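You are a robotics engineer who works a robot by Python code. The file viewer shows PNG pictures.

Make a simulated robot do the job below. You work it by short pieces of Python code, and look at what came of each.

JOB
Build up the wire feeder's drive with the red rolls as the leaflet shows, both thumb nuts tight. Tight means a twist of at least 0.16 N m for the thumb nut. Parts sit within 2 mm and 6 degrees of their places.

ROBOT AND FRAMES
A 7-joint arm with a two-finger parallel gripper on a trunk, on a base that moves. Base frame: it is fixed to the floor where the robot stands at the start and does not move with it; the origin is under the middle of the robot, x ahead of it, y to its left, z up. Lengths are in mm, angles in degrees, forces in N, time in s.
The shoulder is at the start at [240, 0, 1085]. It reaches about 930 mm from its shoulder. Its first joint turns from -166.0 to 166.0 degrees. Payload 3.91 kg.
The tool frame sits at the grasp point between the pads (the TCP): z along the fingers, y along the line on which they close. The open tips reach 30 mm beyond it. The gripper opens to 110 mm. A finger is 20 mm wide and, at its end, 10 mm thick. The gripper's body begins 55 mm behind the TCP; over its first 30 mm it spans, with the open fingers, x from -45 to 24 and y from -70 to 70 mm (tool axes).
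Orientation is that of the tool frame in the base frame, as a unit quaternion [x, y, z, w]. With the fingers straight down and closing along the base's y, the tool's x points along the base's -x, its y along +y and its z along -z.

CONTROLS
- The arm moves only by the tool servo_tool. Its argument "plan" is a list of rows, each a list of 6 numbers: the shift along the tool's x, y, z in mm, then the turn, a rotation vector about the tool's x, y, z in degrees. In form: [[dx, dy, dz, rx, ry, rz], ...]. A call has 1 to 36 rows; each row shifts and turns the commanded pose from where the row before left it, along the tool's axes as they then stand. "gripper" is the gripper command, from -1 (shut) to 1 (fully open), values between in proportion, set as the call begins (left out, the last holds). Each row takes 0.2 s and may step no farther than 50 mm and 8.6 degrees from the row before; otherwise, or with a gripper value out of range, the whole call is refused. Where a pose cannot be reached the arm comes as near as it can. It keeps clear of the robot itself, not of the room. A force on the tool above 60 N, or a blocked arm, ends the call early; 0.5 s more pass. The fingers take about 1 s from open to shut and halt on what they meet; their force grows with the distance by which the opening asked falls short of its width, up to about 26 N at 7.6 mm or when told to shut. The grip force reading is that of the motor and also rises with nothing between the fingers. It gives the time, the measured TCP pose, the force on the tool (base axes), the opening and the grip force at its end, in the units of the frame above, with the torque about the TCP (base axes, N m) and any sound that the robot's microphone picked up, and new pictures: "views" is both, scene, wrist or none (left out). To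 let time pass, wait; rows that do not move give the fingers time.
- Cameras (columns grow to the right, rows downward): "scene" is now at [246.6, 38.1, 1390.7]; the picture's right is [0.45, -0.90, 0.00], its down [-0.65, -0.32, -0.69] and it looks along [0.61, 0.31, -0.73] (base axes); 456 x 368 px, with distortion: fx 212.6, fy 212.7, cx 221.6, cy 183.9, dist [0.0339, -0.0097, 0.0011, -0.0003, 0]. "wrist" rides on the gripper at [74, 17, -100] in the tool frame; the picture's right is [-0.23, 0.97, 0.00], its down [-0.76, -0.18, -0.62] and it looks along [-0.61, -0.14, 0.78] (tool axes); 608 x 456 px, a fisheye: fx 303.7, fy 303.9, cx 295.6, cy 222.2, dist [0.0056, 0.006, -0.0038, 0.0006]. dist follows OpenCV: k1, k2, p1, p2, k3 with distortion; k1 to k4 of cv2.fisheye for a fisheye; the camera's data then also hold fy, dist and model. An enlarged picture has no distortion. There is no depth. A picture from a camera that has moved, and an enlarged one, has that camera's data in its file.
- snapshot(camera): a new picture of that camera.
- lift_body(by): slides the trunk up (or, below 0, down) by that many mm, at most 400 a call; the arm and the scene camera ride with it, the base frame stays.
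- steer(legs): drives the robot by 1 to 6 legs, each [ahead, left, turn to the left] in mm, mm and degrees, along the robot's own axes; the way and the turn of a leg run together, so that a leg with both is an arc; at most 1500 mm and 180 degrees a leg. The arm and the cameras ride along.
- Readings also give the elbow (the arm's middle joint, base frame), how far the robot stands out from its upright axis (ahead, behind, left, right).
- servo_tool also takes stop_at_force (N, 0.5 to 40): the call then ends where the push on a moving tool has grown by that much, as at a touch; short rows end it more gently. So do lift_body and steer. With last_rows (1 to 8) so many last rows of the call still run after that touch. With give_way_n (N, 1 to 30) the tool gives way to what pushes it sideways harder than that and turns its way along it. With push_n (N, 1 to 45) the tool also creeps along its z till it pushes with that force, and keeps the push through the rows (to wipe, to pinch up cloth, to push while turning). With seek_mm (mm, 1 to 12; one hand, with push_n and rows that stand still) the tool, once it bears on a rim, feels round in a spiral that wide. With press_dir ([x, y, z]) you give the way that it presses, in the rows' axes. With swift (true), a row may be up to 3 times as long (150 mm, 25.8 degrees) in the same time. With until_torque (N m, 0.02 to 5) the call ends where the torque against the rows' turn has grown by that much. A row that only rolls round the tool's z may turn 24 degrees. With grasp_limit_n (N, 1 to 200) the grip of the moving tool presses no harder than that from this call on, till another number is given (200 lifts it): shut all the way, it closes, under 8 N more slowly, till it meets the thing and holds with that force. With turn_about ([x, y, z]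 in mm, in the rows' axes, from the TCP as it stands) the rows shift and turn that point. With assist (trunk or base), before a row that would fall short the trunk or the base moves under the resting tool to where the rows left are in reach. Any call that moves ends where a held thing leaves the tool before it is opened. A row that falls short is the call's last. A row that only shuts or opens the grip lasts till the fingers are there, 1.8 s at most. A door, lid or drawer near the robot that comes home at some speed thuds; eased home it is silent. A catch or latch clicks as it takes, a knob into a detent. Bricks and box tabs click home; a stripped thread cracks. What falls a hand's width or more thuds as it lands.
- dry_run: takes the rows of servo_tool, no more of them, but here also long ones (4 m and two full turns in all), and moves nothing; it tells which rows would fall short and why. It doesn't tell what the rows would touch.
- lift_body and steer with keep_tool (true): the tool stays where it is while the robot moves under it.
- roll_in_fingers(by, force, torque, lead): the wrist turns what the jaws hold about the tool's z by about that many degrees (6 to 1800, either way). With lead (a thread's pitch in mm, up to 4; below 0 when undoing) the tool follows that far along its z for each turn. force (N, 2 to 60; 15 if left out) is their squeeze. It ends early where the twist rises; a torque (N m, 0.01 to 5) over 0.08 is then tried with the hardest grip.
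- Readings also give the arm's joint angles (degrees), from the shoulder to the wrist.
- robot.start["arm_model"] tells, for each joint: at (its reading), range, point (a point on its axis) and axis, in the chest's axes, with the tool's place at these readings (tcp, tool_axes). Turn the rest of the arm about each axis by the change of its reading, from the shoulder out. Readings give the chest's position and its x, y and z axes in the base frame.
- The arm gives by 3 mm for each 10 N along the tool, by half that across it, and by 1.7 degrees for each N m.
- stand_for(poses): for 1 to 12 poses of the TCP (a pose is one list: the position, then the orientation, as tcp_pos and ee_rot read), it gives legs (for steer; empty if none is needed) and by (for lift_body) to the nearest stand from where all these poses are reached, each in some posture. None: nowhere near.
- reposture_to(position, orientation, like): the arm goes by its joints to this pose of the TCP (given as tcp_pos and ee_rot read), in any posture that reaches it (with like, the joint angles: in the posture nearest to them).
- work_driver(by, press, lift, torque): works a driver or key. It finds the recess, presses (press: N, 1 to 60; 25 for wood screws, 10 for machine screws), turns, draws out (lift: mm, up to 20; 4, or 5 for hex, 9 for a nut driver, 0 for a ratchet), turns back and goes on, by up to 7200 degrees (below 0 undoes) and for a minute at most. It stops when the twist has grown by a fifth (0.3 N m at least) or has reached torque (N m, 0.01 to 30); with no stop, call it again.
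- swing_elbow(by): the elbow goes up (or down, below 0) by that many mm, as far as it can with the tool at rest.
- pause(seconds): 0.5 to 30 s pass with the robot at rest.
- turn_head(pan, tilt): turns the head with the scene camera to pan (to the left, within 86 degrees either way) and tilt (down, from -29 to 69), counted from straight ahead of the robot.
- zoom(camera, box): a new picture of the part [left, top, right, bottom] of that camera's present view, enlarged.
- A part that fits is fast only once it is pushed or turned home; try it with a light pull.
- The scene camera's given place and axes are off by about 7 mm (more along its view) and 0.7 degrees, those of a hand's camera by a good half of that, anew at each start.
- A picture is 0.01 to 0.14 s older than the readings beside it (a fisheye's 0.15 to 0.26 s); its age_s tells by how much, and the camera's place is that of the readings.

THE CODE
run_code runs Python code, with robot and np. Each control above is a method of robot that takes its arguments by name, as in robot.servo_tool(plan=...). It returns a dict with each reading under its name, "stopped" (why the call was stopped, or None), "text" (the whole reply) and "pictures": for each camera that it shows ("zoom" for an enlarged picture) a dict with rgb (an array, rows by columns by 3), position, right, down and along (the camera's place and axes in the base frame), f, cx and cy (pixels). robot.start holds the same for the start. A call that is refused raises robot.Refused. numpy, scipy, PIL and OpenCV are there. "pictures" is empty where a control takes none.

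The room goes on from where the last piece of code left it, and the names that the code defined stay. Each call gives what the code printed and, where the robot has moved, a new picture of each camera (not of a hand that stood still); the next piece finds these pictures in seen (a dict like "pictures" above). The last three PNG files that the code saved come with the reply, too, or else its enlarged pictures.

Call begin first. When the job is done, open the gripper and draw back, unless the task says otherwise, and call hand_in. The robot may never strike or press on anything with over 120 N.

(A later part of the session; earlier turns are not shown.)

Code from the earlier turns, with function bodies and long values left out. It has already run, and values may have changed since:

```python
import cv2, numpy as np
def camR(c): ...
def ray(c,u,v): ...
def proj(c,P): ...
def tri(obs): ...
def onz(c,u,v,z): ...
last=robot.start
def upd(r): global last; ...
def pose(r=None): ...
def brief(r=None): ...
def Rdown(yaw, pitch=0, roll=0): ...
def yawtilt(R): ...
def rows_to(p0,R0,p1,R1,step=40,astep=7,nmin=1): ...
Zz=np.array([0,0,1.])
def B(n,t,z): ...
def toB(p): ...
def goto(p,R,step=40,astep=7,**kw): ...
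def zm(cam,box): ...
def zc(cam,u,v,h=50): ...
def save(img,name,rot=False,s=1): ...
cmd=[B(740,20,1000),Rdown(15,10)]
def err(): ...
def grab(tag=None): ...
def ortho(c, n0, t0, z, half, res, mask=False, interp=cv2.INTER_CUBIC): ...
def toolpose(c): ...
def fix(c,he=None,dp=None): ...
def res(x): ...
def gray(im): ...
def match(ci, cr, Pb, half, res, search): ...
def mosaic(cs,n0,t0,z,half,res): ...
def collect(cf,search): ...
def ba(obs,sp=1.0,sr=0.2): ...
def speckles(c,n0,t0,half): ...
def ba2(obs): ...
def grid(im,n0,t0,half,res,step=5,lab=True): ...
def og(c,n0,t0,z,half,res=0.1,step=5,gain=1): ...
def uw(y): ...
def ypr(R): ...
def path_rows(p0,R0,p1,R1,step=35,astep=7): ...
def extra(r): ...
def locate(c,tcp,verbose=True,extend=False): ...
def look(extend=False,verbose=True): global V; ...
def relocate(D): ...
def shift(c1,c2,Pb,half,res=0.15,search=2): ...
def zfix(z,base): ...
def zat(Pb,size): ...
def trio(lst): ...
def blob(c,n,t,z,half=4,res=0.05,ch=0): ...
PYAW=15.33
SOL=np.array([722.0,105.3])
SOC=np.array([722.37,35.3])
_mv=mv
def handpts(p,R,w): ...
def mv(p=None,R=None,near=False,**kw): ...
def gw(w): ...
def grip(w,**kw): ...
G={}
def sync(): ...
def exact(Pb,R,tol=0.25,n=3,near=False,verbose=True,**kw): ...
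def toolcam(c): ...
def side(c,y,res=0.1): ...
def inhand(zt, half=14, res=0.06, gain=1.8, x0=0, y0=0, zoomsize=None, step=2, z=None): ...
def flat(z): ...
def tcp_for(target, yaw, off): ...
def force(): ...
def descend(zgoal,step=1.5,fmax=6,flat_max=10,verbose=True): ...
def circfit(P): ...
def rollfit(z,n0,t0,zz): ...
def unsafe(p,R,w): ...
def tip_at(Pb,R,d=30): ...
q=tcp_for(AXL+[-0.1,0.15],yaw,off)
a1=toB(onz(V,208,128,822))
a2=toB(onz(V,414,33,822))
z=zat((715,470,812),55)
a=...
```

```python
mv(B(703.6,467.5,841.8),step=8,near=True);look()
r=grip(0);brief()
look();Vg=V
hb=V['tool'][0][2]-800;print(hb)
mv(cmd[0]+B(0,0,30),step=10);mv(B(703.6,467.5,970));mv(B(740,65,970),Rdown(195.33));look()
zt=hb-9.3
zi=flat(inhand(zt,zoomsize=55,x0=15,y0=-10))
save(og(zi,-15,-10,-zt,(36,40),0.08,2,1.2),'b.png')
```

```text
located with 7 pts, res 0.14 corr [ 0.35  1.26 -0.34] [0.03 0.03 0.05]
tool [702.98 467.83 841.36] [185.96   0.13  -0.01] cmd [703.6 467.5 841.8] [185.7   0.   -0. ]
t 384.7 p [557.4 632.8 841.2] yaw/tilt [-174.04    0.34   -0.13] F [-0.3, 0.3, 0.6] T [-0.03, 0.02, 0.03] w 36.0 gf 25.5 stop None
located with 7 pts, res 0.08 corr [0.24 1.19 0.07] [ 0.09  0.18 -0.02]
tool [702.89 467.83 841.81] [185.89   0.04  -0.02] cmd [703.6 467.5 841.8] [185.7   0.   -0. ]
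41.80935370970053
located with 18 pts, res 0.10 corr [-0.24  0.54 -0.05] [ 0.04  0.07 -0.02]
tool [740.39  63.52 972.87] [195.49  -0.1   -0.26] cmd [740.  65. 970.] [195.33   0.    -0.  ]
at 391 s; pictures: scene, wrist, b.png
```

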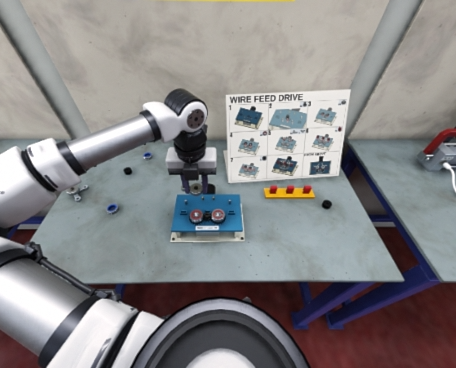

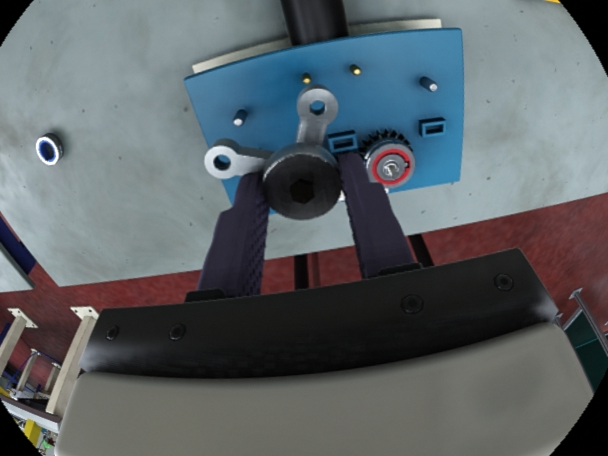

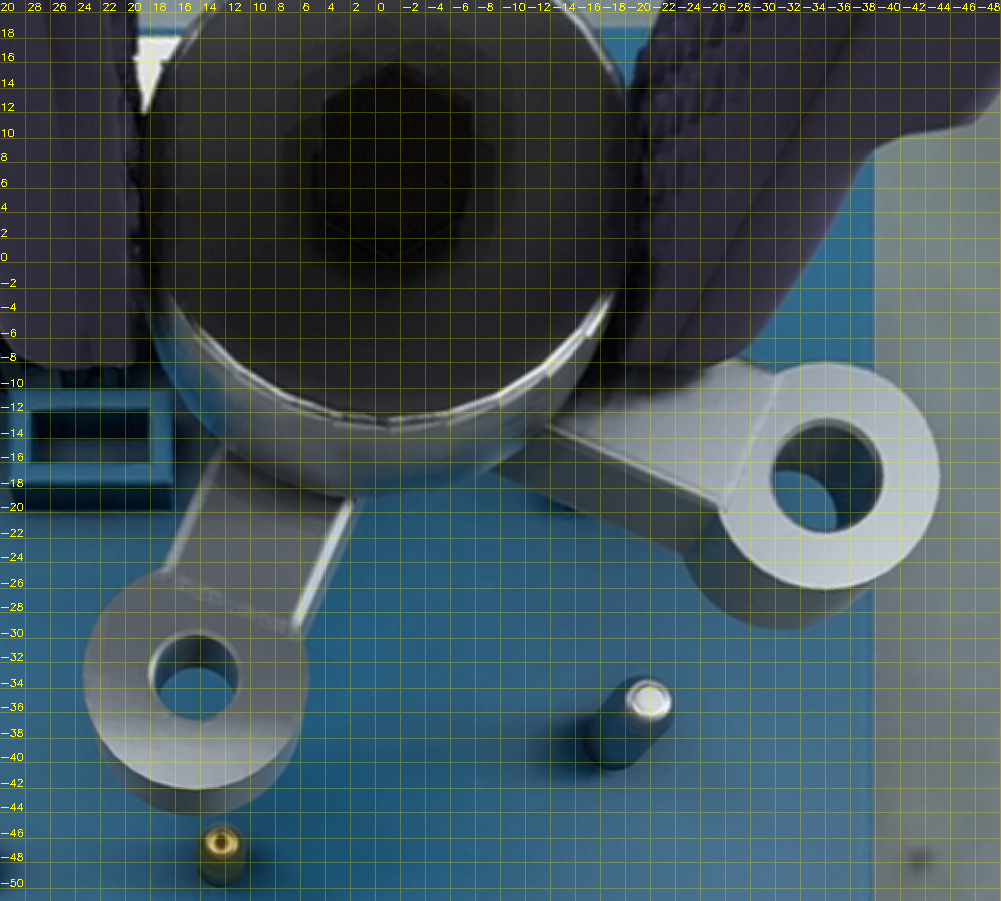

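```python
yaw=195.5;off=(-1.05,0.15)
q=tcp_for((741.3,65.58),yaw,off);print(q)
mv(B(*q,940),Rdown(yaw),near=True,step=10)
exact((*q,932),Rdown(yaw),near=True,step=4,n=1,tol=0.5)
ok=descend(926,2,4,verbose=False)
exact((*q,924),Rdown(yaw),near=True,n=3,tol=0.4)
descend(900.5,1.5,6);look()
```

```text
[740.249  65.721]
 err [0.68 0.28 1.52] [-0.32 -0.1   0.02] F [-0.7 -0.5 -1.5]
 err [-0.23 -0.3   0.09] [ 0.23 -0.16  0.01] F [ 0.1 -0.  -1.1]
 err [ 0.02 -0.1   0.04] [ 0.22 -0.18  0.01] F [-0.1 -0.1 -1.9]
 cmd z 922.5 tcp [740.1  65.5 921.1] F [-0.2  0.3 -1.7] T [-0.01 -0.01 -0.01]
 cmd z 921.0 tcp [739.5  66.1 920.3] F [ 0.3 -0.1 -1.1] T [0.   0.05 0.  ]
 cmd z 919.5 tcp [740.   65.7 920.1] F [ 0.3  0.1 -1.2] T [-0.    0.02 -0.01]
 cmd z 918.0 tcp [740.2  65.  917.6] F [-0.3  0.1 -1. ] T [ 0.   -0.03  0.01]
 cmd z 916.5 tcp [739.8  65.5 916. ] F [-0.2  1.9  0.7] T [ 0.13 -0.01  0.08]
 cmd z 915.0 tcp [739.8  66.5 914.3] F [-0.4  1.  -0.9] T [0.03 0.13 0.1 ]
 cmd z 913.5 tcp [740.2  65.  913.6] F [-1.   0.3 -1.3] T [0.   0.05 0.03]
 cmd z 912.0 tcp [740.7  65.4 911.8] F [-0.1  0.4 -0.8] T [0.01 0.02 0.02]
 cmd z 910.5 tcp [738.6  66.7 909.4] F [-0.6  0.3 -1.5] T [ 0.01 -0.    0.03]
 cmd z 909.0 tcp [739.8  65.4 908.4] F [-0.1 -0.2 -1. ] T [ 0.01  0.02 -0.03]
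 cmd z 907.5 tcp [739.6  65.1 907.6] F [-0.2  0.3 -1.1] T [-0.04  0.02  0.04]
 cmd z 906.0 tcp [739.1  63.8 905.4] F [-0.2  1.4 -0.5] T [ 0.11 -0.01  0.03]
 cmd z 904.5 tcp [739.9  65.1 904.2] F [-0.3  1.3 -1. ] T [-0.01 -0.01  0.  ]
 cmd z 903.0 tcp [740.8  66.3 903.4] F [-0.3  0.   1.6] T [-0.07 -0.08 -0.02]
 cmd z 901.5 tcp [740.8  66.2 903.4] F [-0.5  2.3  5.6] T [ 0.   -0.03  0.  ]
 cmd z 900.5 tcp [740.8  66.2 903.4] F [-0.2  1.5  9.9] T [-0.04  0.05  0.  ]
located with 17 pts, res 0.08 corr [-0.46 -0.31  0.42] [-0.07  0.08 -0.  ]
tool [739.91  65.79 903.84] [195.56   0.16   0.15] cmd [740.25  65.72 900.5 ] [195.5   0.   -0. ]
at 409 s; pictures: scene, wrist
```

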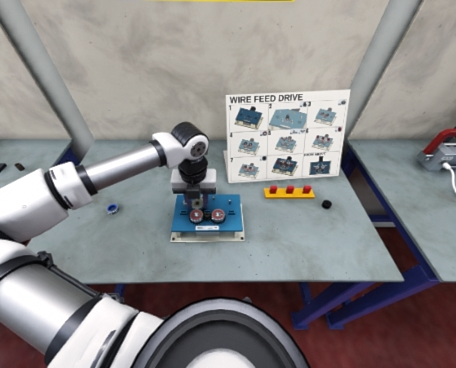

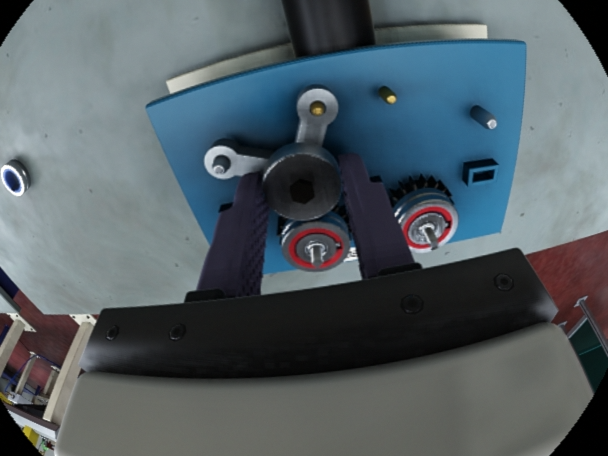

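```python
mv(B(*q,903.3),near=True)
grip(43);brief()
mv(B(*q,935),near=True,step=10);mv(B(*q,960),near=True)
grip(54)
mv(B(850,504.7,960),Rdown(120.4));mv(B(850,504.7,900))
exact((850,504.7,862),Rdown(120.4),n=2,tol=0.5,step=12)
z=zat((848,492,812),55)
a=np.hstack([og(z,850,504.7,822,20,0.08,2,1.2),og(z,819,480,810,(20,12),0.08,2,1.2),og(z,872,478,810,(20,12),0.08,2,1.2)]);save(a,'a.png')
```

```text
t 411.5 p [698.4 255.8 903.5] yaw/tilt [-164.37    0.14    0.21] F [0.0, -1.1, -0.3] T [0.03, -0.05, -0.04] w 43.0 gf 0.0 stop None
 err [-0.41  0.83  0.69] [ 0.19 -0.06 -0.13] F [-1.2  0.3 -0.4]
 err [-0.45  0.74  0.96] [ 0.22 -0.07 -0.15] F [ 0.  -0.3 -0.4]
 err [ 0.67 -0.33 -0.1 ] [-0.26 -0.18 -0.12] F [ 0.2 -0.6 -0.3]
at 423 s; pictures: scene, wrist, a.png
```

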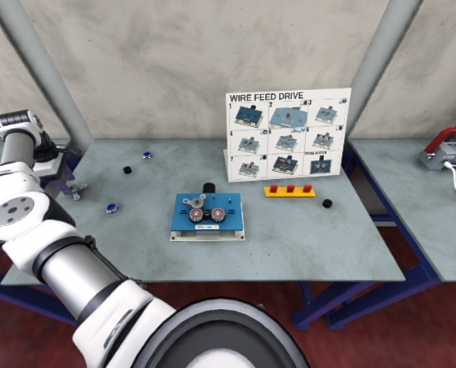

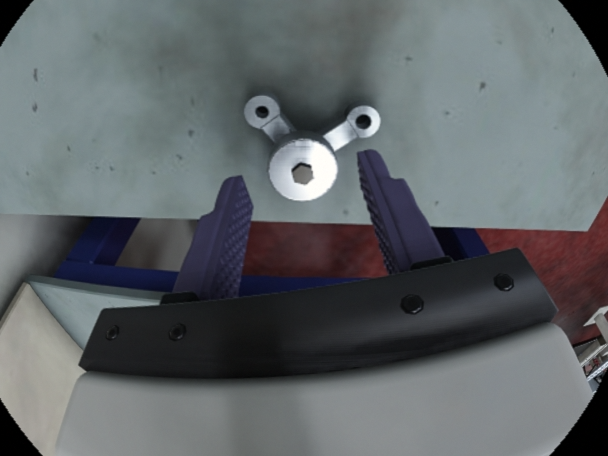

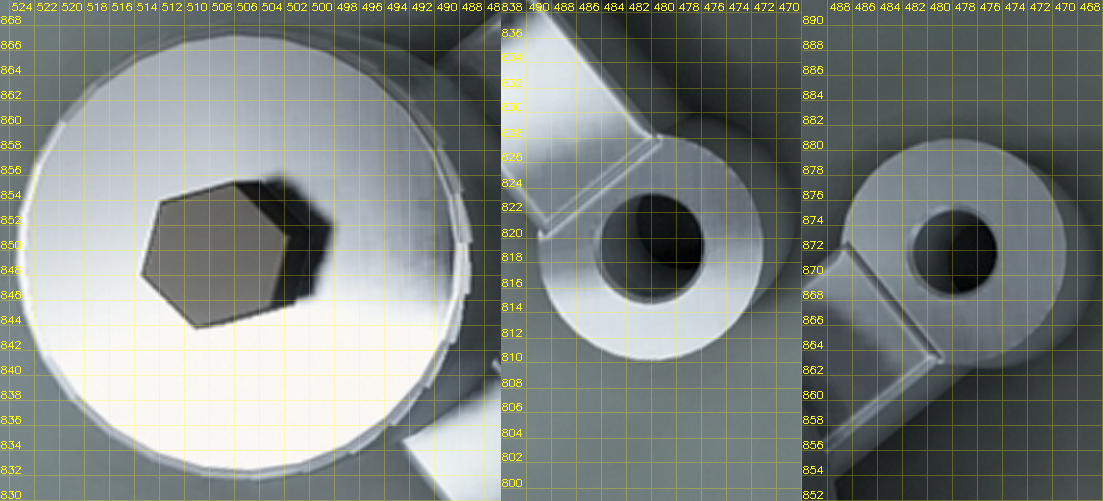

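```python
mv(B(849.6,505,841.8),step=8,near=True);look()
r=grip(0);brief()
look();Vg=V
hb=V['tool'][0][2]-800;print(hb)
mv(cmd[0]+B(0,0,30),step=10);mv(B(849.6,505,970));mv(B(741,5,970),Rdown(195.33),step=25);look()
zt=hb-10
zi=flat(inhand(zt,zoomsize=55,x0=15,y0=10))
save(og(zi,-15,10,-zt,(36,40),0.08,2,1.2),'b.png')
```

```text
located with 15 pts, res 0.13 corr [1.01 0.96 0.13] [-0.01 -0.07 -0.05]
tool [850.59 504.13 841.99] [120.59  -0.24  -0.26] cmd [849.6 505.  841.8] [120.4   0.   -0. ]
t 425.7 p [690.8 706.  842.1] yaw/tilt [120.67  -0.4   -0.23] F [-0.4, -0.1, -0.1] T [0.0, -0.03, -0.01] w 36.0 gf 25.9 stop None
located with 14 pts, res 0.15 corr [1.03 1.22 0.22] [-0.03 -0.04 -0.16]
tool [850.62 504.45 842.18] [120.48  -0.26  -0.22] cmd [849.6 505.  841.8] [120.4   0.   -0. ]
42.181247238069545
OFF by (array([-0.813, -4.011,  1.   ]), array([-0.228, -0.398, -0.267]))
OFF by (array([-3.231, -2.566, -0.4  ]), array([-0.242,  0.083,  0.156]))
located with 21 pts, res 0.07 corr [-0.37  0.33 -0.71] [ 0.01  0.11 -0.04]
tool [738.33   3.12 969.29] [195.02  -0.08  -0.14] cmd [741.   5. 970.] [195.33   0.    -0.  ]
at 434 s; pictures: scene, wrist, b.png
```

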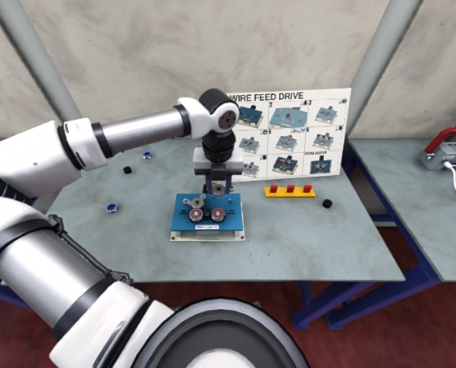

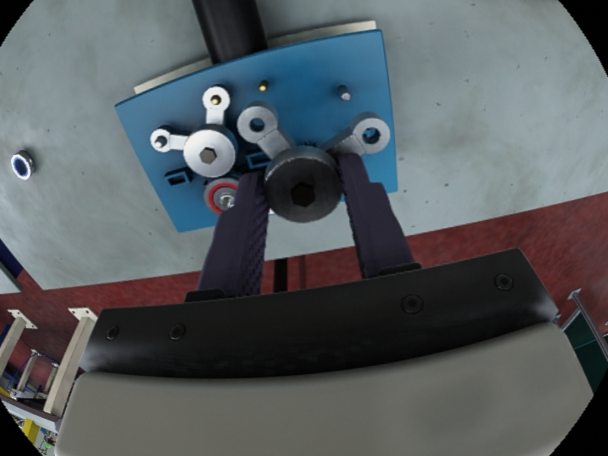

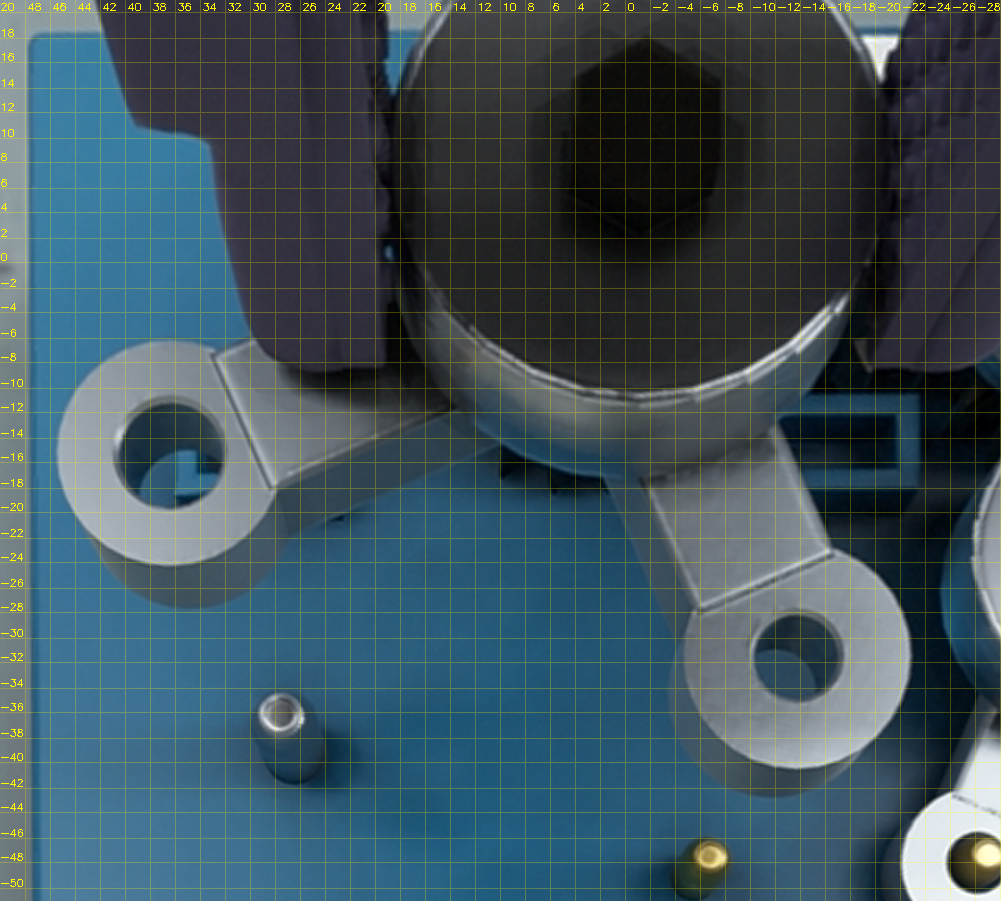

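```python
yaw=195.5;off=(0.64,0.28)
q=tcp_for((741.6,5.0),yaw,off);print(q)
mv(B(*q,944),Rdown(yaw),near=True,step=10)
exact((*q,934),Rdown(yaw),near=True,step=4,n=1,tol=0.5)
ok=descend(926,2,4,verbose=False)
exact((*q,924.5),Rdown(yaw),near=True,n=3,tol=0.4)
descend(900.5,1.5,6);look()
```

```text
[742.238   5.286]
 err [-0.26 -2.14  0.95] [-0.1  -0.1   0.01] F [ 0.4 -0.5 -1. ]
 err [-0.05  0.49 -0.26] [-0.11 -0.11  0.01] F [ 0.6  0.  -0.7]
 err [0.15 0.57 0.11] [-0.13 -0.12  0.03] F [-0.1  0.2 -2. ]
 err [ 0.08  0.37 -0.24] [ 0.38 -0.1   0.01] F [-0.1 -0.7  0.1]
 err [ 0.02 -0.05 -0.45] [-0.12 -0.12  0.02] F [-0.3 -0.7 -1.8]
 cmd z 923.0 tcp [740.2   5.3 923.4] F [ 0.   0.1 -1.1] T [0.05 0.02 0.  ]
 cmd z 921.5 tcp [741.1   4.  920.2] F [ 0.3  0.3 -1.2] T [-0.03  0.04  0.  ]
 cmd z 920.0 tcp [740.3   5.  919.5] F [ 0.3  0.  -1. ] T [0.01 0.03 0.  ]
 cmd z 918.5 tcp [741.1   3.3 918.2] F [ 0.3 -0.4 -1.2] T [ 0.04 -0.    0.01]
 cmd z 917.0 tcp [741.2   3.4 917.9] F [ 0.1  0.5 -1.1] T [ 0.02 -0.01 -0.02]
 cmd z 915.5 tcp [741.4   5.3 914.4] F [ 1.7  0.2 -1. ] T [-0.   -0.04  0.06]
 cmd z 914.0 tcp [742.    4.8 914.1] F [ 1.1  0.2 -1.3] T [ 0.04 -0.01  0.07]
 cmd z 912.5 tcp [741.8   4.3 912.9] F [ 0.2  2.2 -0.7] T [ 0.09 -0.    0.07]
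 cmd z 911.0 tcp [742.1   4.2 911.7] F [ 0.1  1.5 -0.9] T [ 0.05 -0.02  0.  ]
 cmd z 909.5 tcp [742.4   3.5 910. ] F [-0.1  0.3 -1.2] T [-0.01  0.01 -0.02]
 cmd z 908.0 tcp [742.    5.2 907.8] F [ 1.3 -0.4 -0.9] T [-0.03 -0.04  0.11]
 cmd z 906.5 tcp [741.7   4.7 905.9] F [ 0.5  0.  -1.1] T [-0.02 -0.03  0.01]
 cmd z 905.0 tcp [741.3   4.1 904.6] F [ 0.1  1.7 -0.9] T [-0.03 -0.01  0.02]
 cmd z 903.5 tcp [741.8   5.  903.2] F [-0.2  2.5  2.2] T [0.02 0.   0.04]
 cmd z 902.0 tcp [741.8   5.  903.2] F [-0.4  1.1  5.2] T [-0.03  0.05  0.03]
 cmd z 900.5 tcp [741.8   5.  903.2] F [0.2 3.  7.6] T [0.   0.04 0.03]
located with 16 pts, res 0.12 corr [-0.02  0.63 -0.  ] [0.03 0.03 0.  ]
tool [742.09   5.23 903.98] [195.57  -0.08  -0.11] cmd [742.24   5.29 900.5 ] [195.5   0.   -0. ]
at 455 s; pictures: scene, wrist
```

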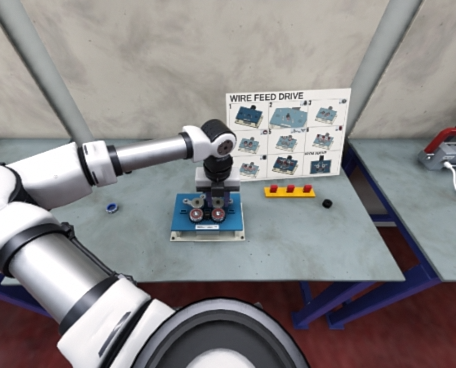

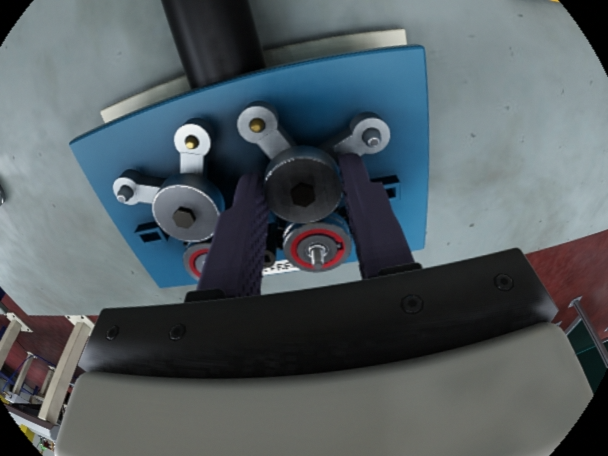

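```python
mv(B(*q,903.3),near=True)
grip(43);brief()
mv(B(*q,935),near=True,step=10);mv(B(*q,965),near=True)
grip(80)
mv(B(790,-235,965),Rdown(15));mv(B(825,-238,915));look(extend=True)
Va=V
```

```text
t 457.0 p [715.1 197.  903.2] yaw/tilt [-164.49   -0.13   -0.1 ] F [0.2, 0.5, -0.2] T [0.0, 0.01, -0.02] w 43.2 gf 0.0 stop None
located with 18 pts, res 0.11 corr [ 0.27 -0.59  0.47] [ 0.01  0.   -0.02]
tool [ 825.   -239.26  914.84] [15.25  0.12 -0.06] cmd [ 825. -238.  915.] [15.  0. -0.]
at 467 s; pictures: scene, wrist
```

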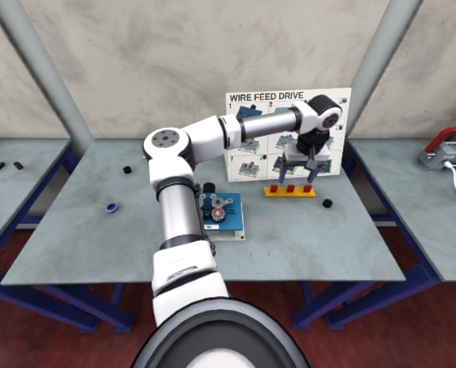

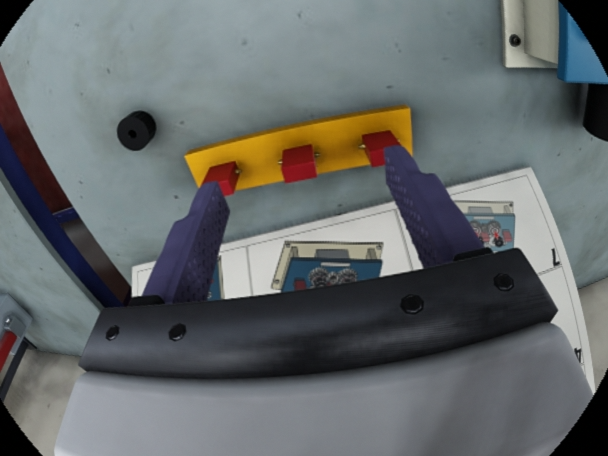

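```python
g0=toB(onz(V,298,172,840));print(g0)
G['Ga']=zat((g0[0],g0[1],828),30)
mv(B(850,-200,925),Rdown(105));look(extend=True)
G['Gb']=zat((g0[0],g0[1],828),30);G['Gb3']=zat((g0[0],g0[1]-50,828),30);G['Gb1']=zat((g0[0],g0[1]+50,828),30)
save(np.hstack([G['Ga']['rgb'],G['Gb']['rgb']]),'a.png')
save(np.hstack([og(G[k],g0[0],g0[1],840,20,0.08,2,1.2) for k in('Ga','Gb')]),'b.png')
```

```text
[ 844.626 -244.892  840.   ]
located with 12 pts, res 0.09 corr [ 0.51 -0.82 -0.04] [0.1  0.01 0.05]
tool [ 850.32 -201.21  924.2 ] [105.09  -0.2   -0.1 ] cmd [ 850. -200.  925.] [105.   0.  -0.]
at 471 s; pictures: scene, wrist, a.png, b.png
```

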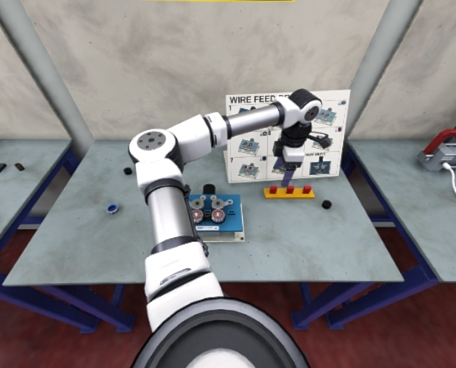

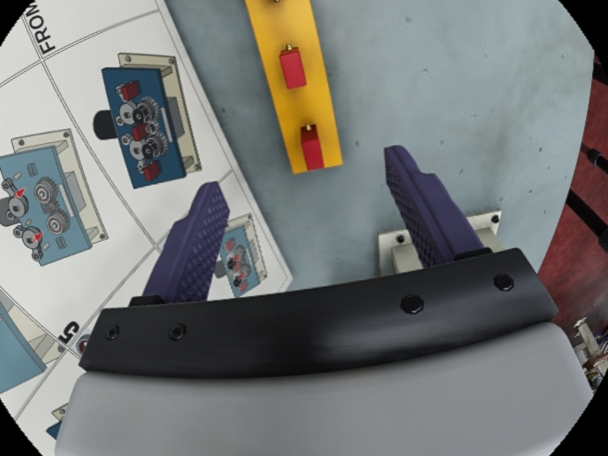

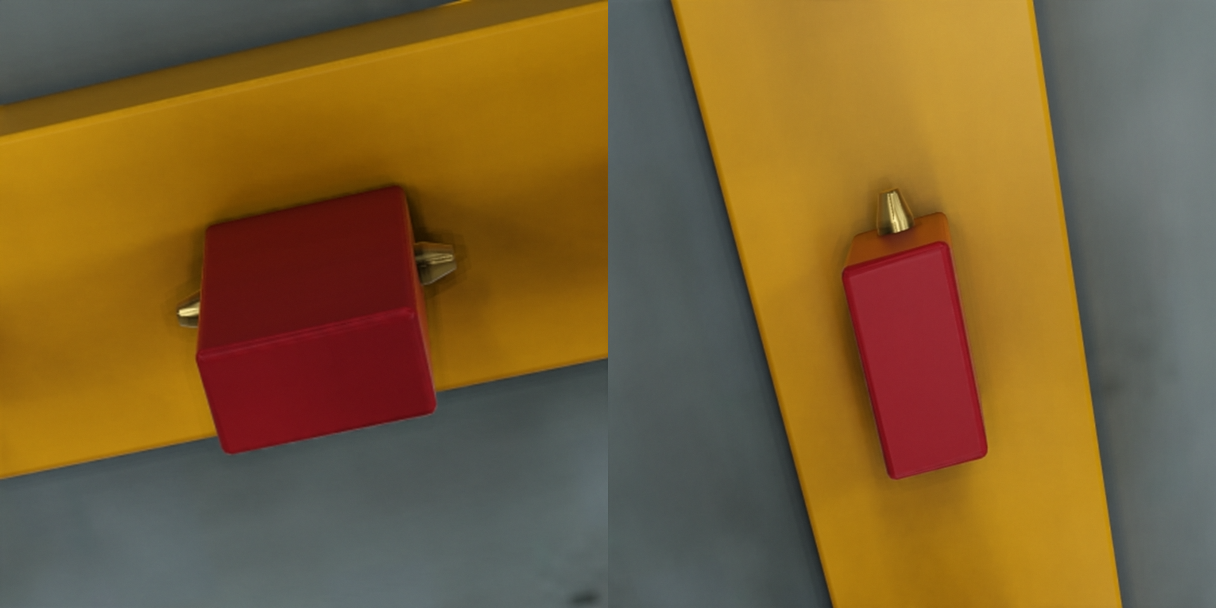

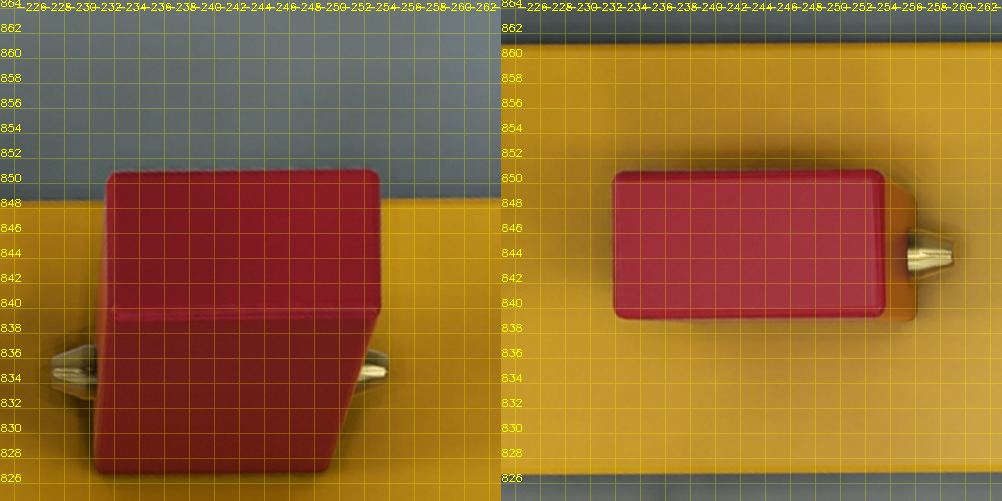

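```python
save(np.hstack([og(G['Gb1'],845,-195,840,16,0.08,2,1.2),og(G['Gb3'],845,-295,840,16,0.08,2,1.2)]),'a.png')
def pick_guide(n,t):
    mv(B(n,t,925),Rdown(PYAW+90))
    exact((n,t,878),Rdown(PYAW+90),n=1,tol=0.5,step=12)
    z=zat((n,t,835),26);a=og(z,n,t,840,16,0.06,2,1.2)
    return a
grip(28)
a=pick_guide(844.8,-194.7);save(a,'b.png')
```

```text
err [ 0.23 -2.25 -0.5 ] [-0.12 -0.07 -0.16] F [ 1.5 -0.6  0.3]
 err [-0.16  0.85  0.43] [-0.12 -0.1  -0.11] F [ 0.4 -0.3 -0.8]
at 476 s; pictures: scene, wrist, a.png, b.png
```

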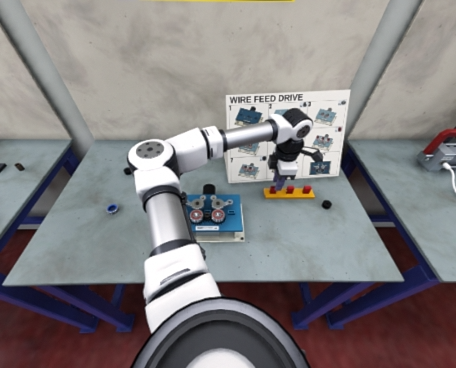

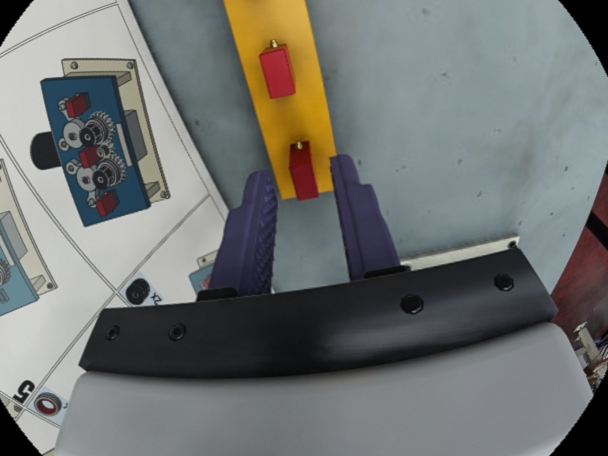

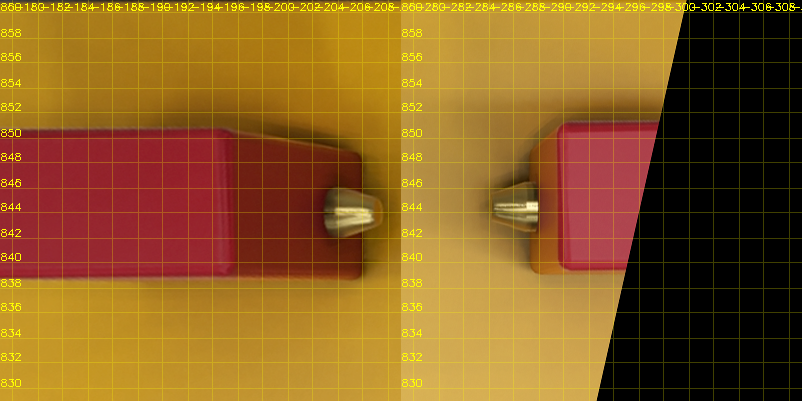

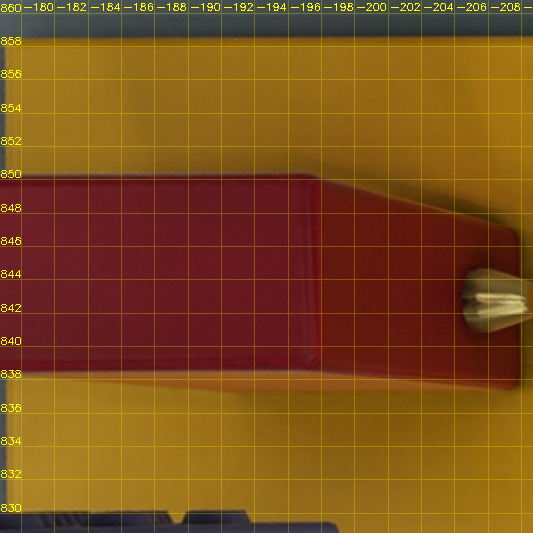

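```python
def grab_guide(n,t):
    global hg,zi
    exact((n,t,876),Rdown(PYAW+90),n=1,tol=0.6,step=8)
    mv(B(n,t,859),step=6,near=True);look()
    grip(0);brief();look()
    hg=V['tool'][0][2]-840;print('top is',hg,'beyond the TCP')
    for i in range(5):
        mv(cmd[0]+Zz*3,near=True,settle=2);print(np.round(force(),1),end=' ')
    mv(cmd[0]+Zz*30,step=10);mv(B(n-30,t,975))
    sc=robot.zoom(camera='scene',box=[250,140,330,205])['pictures']['zoom']
    return sc
sc=grab_guide(844.5,-186.9)
mv(B(722,105,975),step=30);look()
zi=flat(inhand(hg,zoomsize=30))
save(np.hstack([og(zi,0,0,-hg,(16,12),0.06,2,1.3),side(toolcam(V),0)[:533]]),'b.png')
sc=robot.zoom(camera='scene',box=[150,165,215,220])['pictures']['zoom'];save(sc['rgb'],'a.png',s=2)
```

```text
err [-0.25  0.92  0.35] [-0.11 -0.02 -0.14] F [-0.2  0.4 -0.4]
 err [-0.72  0.13  0.88] [ 0.55 -0.06  0.32] F [ 0.1 -0.3  0.5]
located with 7 pts, res 0.14 corr [ 0.83 -0.59 -0.41] [ 0.24 -0.16  0.04]
tool [ 844.31 -186.6   859.46] [105.03  -0.16   0.66] cmd [ 844.5 -186.9  859. ] [105.33   0.    -0.  ]
t 481.3 p [862.4  38.2 859.8] yaw/tilt [104.95   0.06   0.48] F [-0.5, 0.7, -0.4] T [0.01, 0.02, 0.05] w 10.9 gf 26.1 stop None
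located with 9 pts, res 0.13 corr [ 0.87 -0.73 -0.57] [ 0.13 -0.09 -0.02]
tool [ 844.39 -186.74  859.3 ] [104.97  -0.08   0.56] cmd [ 844.5 -186.9  859. ] [105.33   0.    -0.  ]
top is 19.297231130838668 beyond the TCP
[ 0.2 -0.1 -0.4] [ 0.  0. -0.] [ 0.   0.3 -0.4] [ 0.2 -0.   0. ] [-0.   0.2  0.2] OFF by (array([-1.784,  0.385, -3.7  ]), array([0.482, 0.065, 0.376]))
located with 23 pts, res 0.09 corr [0.88 0.26 0.15] [0.06 0.03 0.06]
tool [721.22 106.38 972.56] [105.02  -0.06   0.42] cmd [722. 105. 975.] [105.33   0.    -0.  ]
at 491 s; pictures: scene, wrist, b.png, a.png
```

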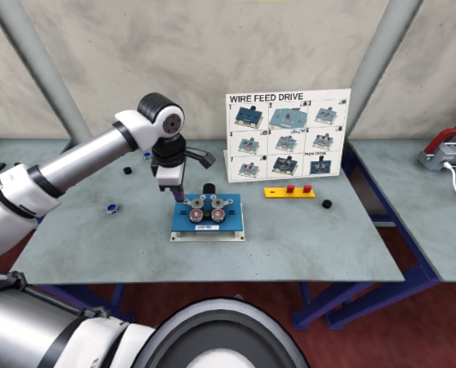

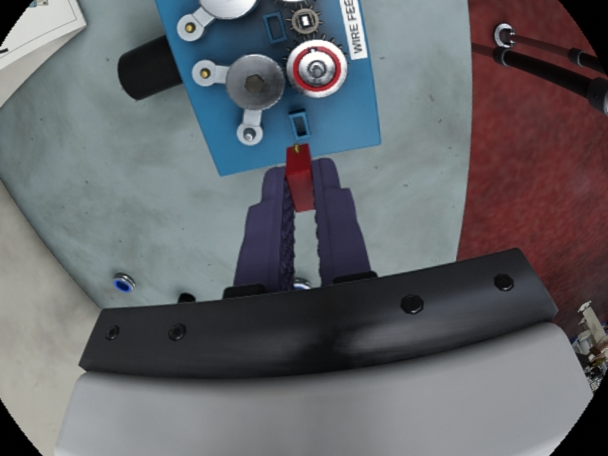

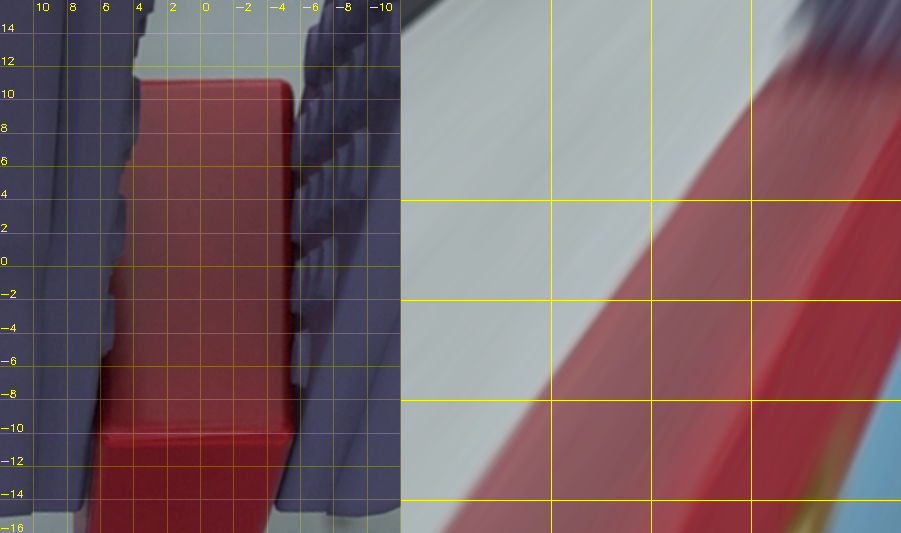

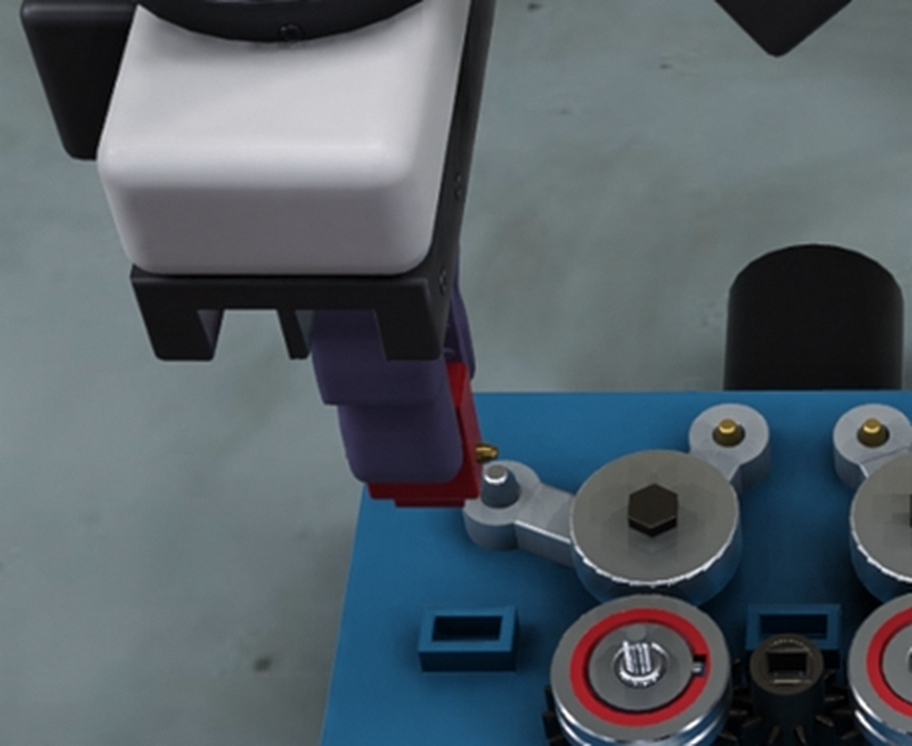

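```python
def place_guide(S,off):
    global q
    yaw=PYAW+90
    q=tcp_for(S,yaw,off);print(q)
    mv(B(*q,952),Rdown(yaw),near=True,step=10)
    exact((*q,940),Rdown(yaw),near=True,step=4,n=1,tol=0.5)
    ok=descend(932,2,4,verbose=False)
    exact((*q,930),Rdown(yaw),near=True,n=3,tol=0.35)
    descend(914,1.2,7);look();print(extra(last))
place_guide(SOL,(0.2,0.3))
```

```text
[722.301 105.102]
OFF by (array([ 0.374,  3.662, -2.4  ]), array([0.482, 0.065, 0.376]))
 err [ 0.55  2.29 -1.66] [ 0.42 -0.04  0.27] F [-0.4  0.4  0.1]
 err [ 0.34 -0.52  0.6 ] [-0.11 -0.06 -0.21] F [-1.   0.3 -0.4]
 err [ 0.42 -0.48  1.44] [-0.11  0.   -0.23] F [0.6 0.2 0.6]
 err [-0.54 -0.54 -0.71] [-0.1  -0.02  0.28] F [-0.7  0.7 -0.3]
 err [0.45 0.36 0.37] [-0.11 -0.06  0.26] F [-0.5  1.2 -0.6]
 err [0.4  0.48 0.22] [-0.09 -0.03 -0.22] F [-0.5 -0.2 -0.2]
 cmd z 928.8 tcp [722.7 105.7 928.9] F [-0.4 -0.3 -0.4] T [0.01 0.01 0.  ]
 cmd z 927.6 tcp [722.8 105.6 927.4] F [ 0.3  0.  -0.2] T [ 0.01 -0.01 -0.02]
 cmd z 926.4 tcp [721.9 104.6 925.2] F [-0.3  0.1 -0.3] T [-0.   -0.01 -0.02]
 cmd z 925.2 tcp [721.8 106.1 923.8] F [0.  0.2 0.2] T [0.01 0.02 0.01]
 cmd z 924.0 tcp [721.9 104.3 923.9] F [-0.3 -0.3  0.5] T [-0.01  0.    0.01]
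 cmd z 922.8 tcp [721. 105. 923.] F [0.8 0.5 0. ] T [-0.01 -0.04 -0.01]
 cmd z 921.6 tcp [721.2 105.6 921.5] F [0.1 1.3 0.6] T [ 0.14 -0.01 -0.01]
 cmd z 920.4 tcp [721.4 105.  920.1] F [-0.1  0.9  0.2] T [ 0.05  0.02 -0.01]
NOTE ['heard: snap']
 cmd z 919.2 tcp [721.1 105.3 918.5] F [0.4 0.3 0.3] T [0.17 0.01 0.01]
 cmd z 918.0 tcp [721.1 105.3 918.5] F [ 3.5 -0.5  3.1] T [0.18 0.   0.03]
 cmd z 916.8 tcp [721.2 105.4 918.5] F [ 0.7 -0.2  5.1] T [ 0.13 -0.01  0.05]
 cmd z 915.6 tcp [721.2 105.4 918.5] F [ 0.9 -0.3 10. ] T [0.08 0.02 0.08]
located with 15 pts, res 0.10 corr [ 0.4  -0.02 -0.06] [-0.03 -0.02  0.08]
tool [722.19 105.4  919.07] [105.63   0.2    0.12] cmd [722.3 105.1 915.6] [105.33   0.    -0.  ]
['mean force: [0.22, 0.41, 10.36]']
at 510 s; pictures: scene, wrist
```

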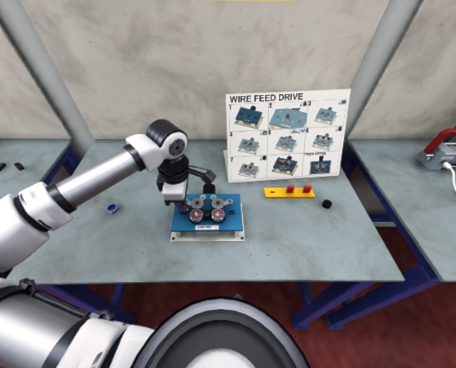

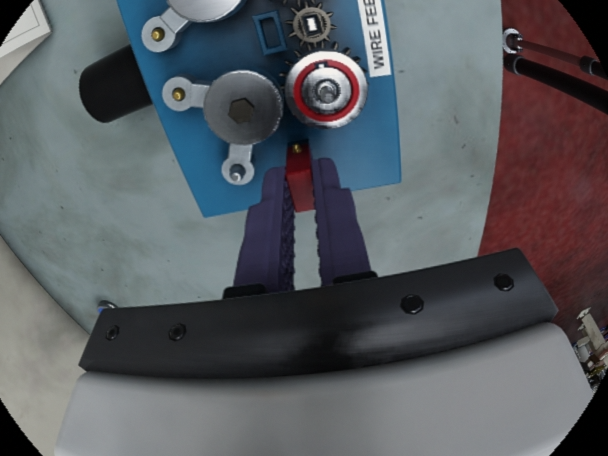

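```python
def pulltest():
    for z in (918.5,919.5,920.5):
        _mv(B(*q,z),None,settle=2);F=force();print(' pull',z,np.round(F,1),toB(last['tcp_pos']))
        if F[2]<-2.5: break
    _mv(B(*q,917.5),None,settle=2);print(' back',np.round(force(),1))
def leave_guide():
    grip(20);brief()
    mv(B(*q,940),near=True,step=8);mv(B(*q,975),near=True)
    grip(28)
pulltest();leave_guide()
mv(B(815,-244.7,975),step=30);mv(B(845,-244.7,925))
sc=grab_guide(845.0,-244.7)
mv(B(722,35,975),step=30);look()
zi=flat(inhand(hg,zoomsize=30))
save(og(zi,0,0,-hg,(16,12),0.06,2,1.3),'b.png')
sc=robot.zoom(camera='scene',box=[165,175,245,240])['pictures']['zoom'];save(sc['rgb'],'a.png',s=2)
```

```text
pull 918.5 [ 0.6 -0.4  2.4] [721.163 105.442 918.5  ]
 pull 919.5 [ 0.6 -0.3  2.5] [721.163 105.442 918.5  ]
 pull 920.5 [ 3.5 -0.5 -2.3] [721.067 105.468 918.5  ]
 back [ 3.6 -0.7  5.3]
t 514.8 p [669.3 288.4 918.5] yaw/tilt [105.53   0.18   0.14] F [-0.4, -0.3, -0.6] T [0.01, -0.01, -0.02] w 20.1 gf 0.1 stop None
OFF by (array([-3.547, -0.153, -2.4  ]), array([ 0.139,  0.182, -0.197]))
 err [ 1.61 -0.24  0.12] [ 0.31  0.06 -0.32] F [-0.2  0.8  0.9]
 err [0.68 0.69 0.12] [-0.25  0.11  0.17] F [-0.1 -0.2  0.7]
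located with 9 pts, res 0.11 corr [ 0.87 -0.5  -0.68] [ 0.07 -0.07  0.06]
tool [ 845.1  -243.52  859.19] [105.14   0.08  -0.24] cmd [ 845.  -244.7  859. ] [105.33   0.    -0.  ]
t 527.8 p [877.6 -15.5 860.2] yaw/tilt [105.11   0.14  -0.18] F [0.9, 0.3, -0.1] T [0.02, -0.05, -0.04] w 11.2 gf 26.5 stop None
located with 9 pts, res 0.10 corr [ 0.87 -0.51 -0.63] [ 0.12 -0.04  0.07]
tool [ 845.22 -243.49  859.36] [105.15   0.03  -0.13] cmd [ 845.  -244.7  859. ] [105.33   0.    -0.  ]
top is 19.359487453686484 beyond the TCP
[ 2.5  0.3 -1.2] [ 2.8 -0.1 -0.9] [-0.3  0.1 -0.1] [0.1 0.1 0.1] [ 0.1  0.1 -0.3] located with 17 pts, res 0.11 corr [-0.4   0.28  0.22] [0.03 0.01 0.08]
tool [722.25  37.27 976.38] [105.19   0.05  -0.35] cmd [722.  35. 975.] [105.33   0.    -0.  ]
at 537 s; pictures: scene, wrist, b.png, a.png
```

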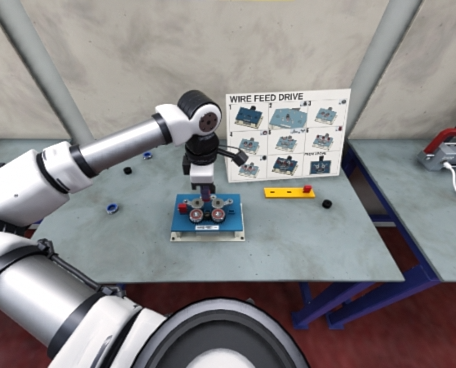

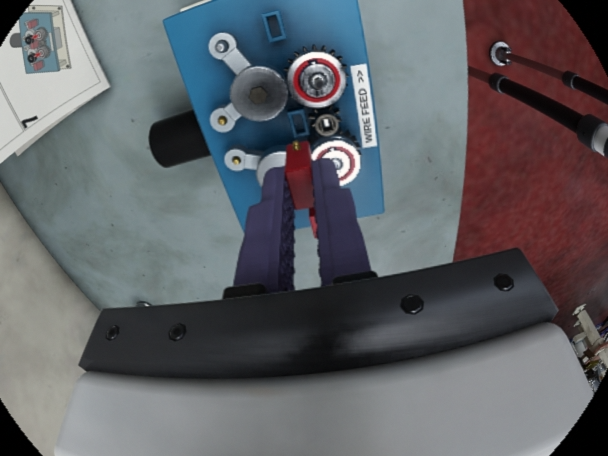

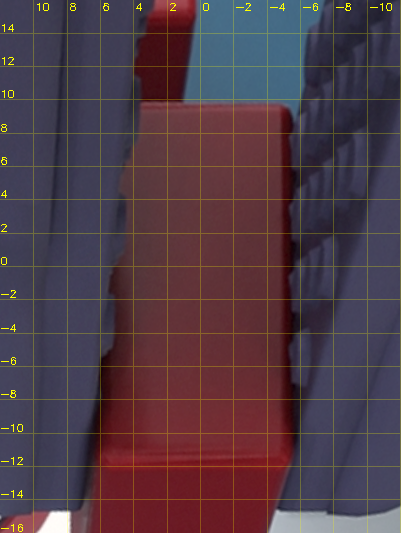

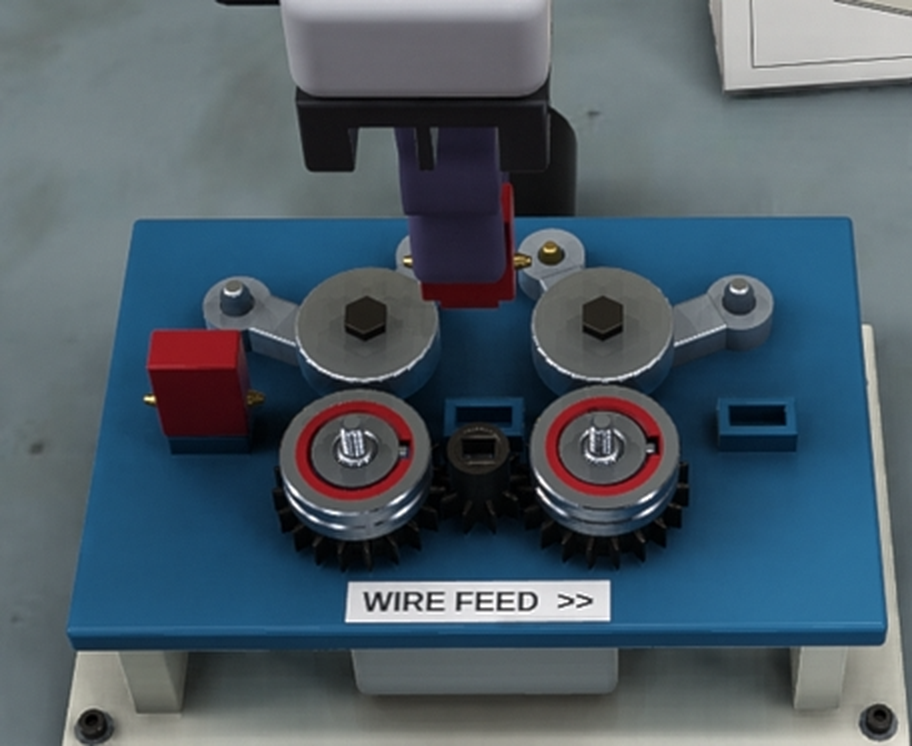

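```python
place_guide(SOC,(-1.2,0.3))
```

```text
[722.663  36.502]
 err [1.15 0.46 1.27] [-0.32  0.06  0.16] F [-0.  -0.4 -0.5]
 err [-0.23  0.43 -0.85] [0.19 0.04 0.17] F [0.2 0.5 0.9]
 err [ 0.11  0.79 -0.66] [0.15 0.08 0.13] F [0.3 0.2 0.4]
 err [0.13 0.81 0.26] [0.17 0.07 0.12] F [0.2 0.1 0.2]
 err [ 0.23 -0.15  0.03] [-0.26  0.02 -0.3 ] F [-0.6  0.5 -0.7]
 err [-0.05 -0.24  0.08] [0.23 0.04 0.18] F [-0.6 -0.  -0.2]
 cmd z 928.8 tcp [722.5  36.9 927.9] F [-0.   0.5 -0.1] T [-0.02  0.01  0.04]
 cmd z 927.6 tcp [722.6  36.2 927.1] F [ 0.2  0.5 -0.2] T [-0.06  0.01  0.  ]
 cmd z 926.4 tcp [722.2  37.  925.6] F [-0.4  0.1 -0. ] T [-0.   -0.01  0.01]
 cmd z 925.2 tcp [722.   35.9 923.7] F [ 0.1 -0.1 -0.2] T [-0.    0.02 -0.04]
 cmd z 924.0 tcp [721.1  36.8 922. ] F [ 1.1  0.1 -0.4] T [-0.04 -0.01  0.01]
 cmd z 922.8 tcp [721.7  35.8 922.1] F [ 1.  -0.   0.1] T [0.   0.01 0.01]
 cmd z 921.6 tcp [722.3  35.6 920. ] F [0.2 0.2 0.2] T [-0.03  0.01 -0.02]
NOTE ['heard: snap']
 cmd z 920.4 tcp [722.3  36.1 919.9] F [ 3.6 -0.5 -0.1] T [0.03 0.   0.01]
 cmd z 919.2 tcp [722.3  36.1 919.9] F [ 2.9 -0.3  2.6] T [ 0.03  0.   -0.02]
 cmd z 918.0 tcp [722.3  36.1 919.9] F [ 3.  -0.2  5.4] T [0.01 0.03 0.  ]
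 cmd z 916.8 tcp [722.3  36.1 919.9] F [ 2.9  0.2 10. ] T [-0.04  0.06 -0.02]
located with 12 pts, res 0.10 corr [ 0.36 -0.09 -1.08] [ 0.02  0.07 -0.02]
tool [722.4   36.21 919.5 ] [105.16   0.11   0.4 ] cmd [722.66  36.5  916.8 ] [105.33   0.    -0.  ]
['mean force: [2.43, 0.72, 9.56]']
at 556 s; pictures: scene, wrist
```

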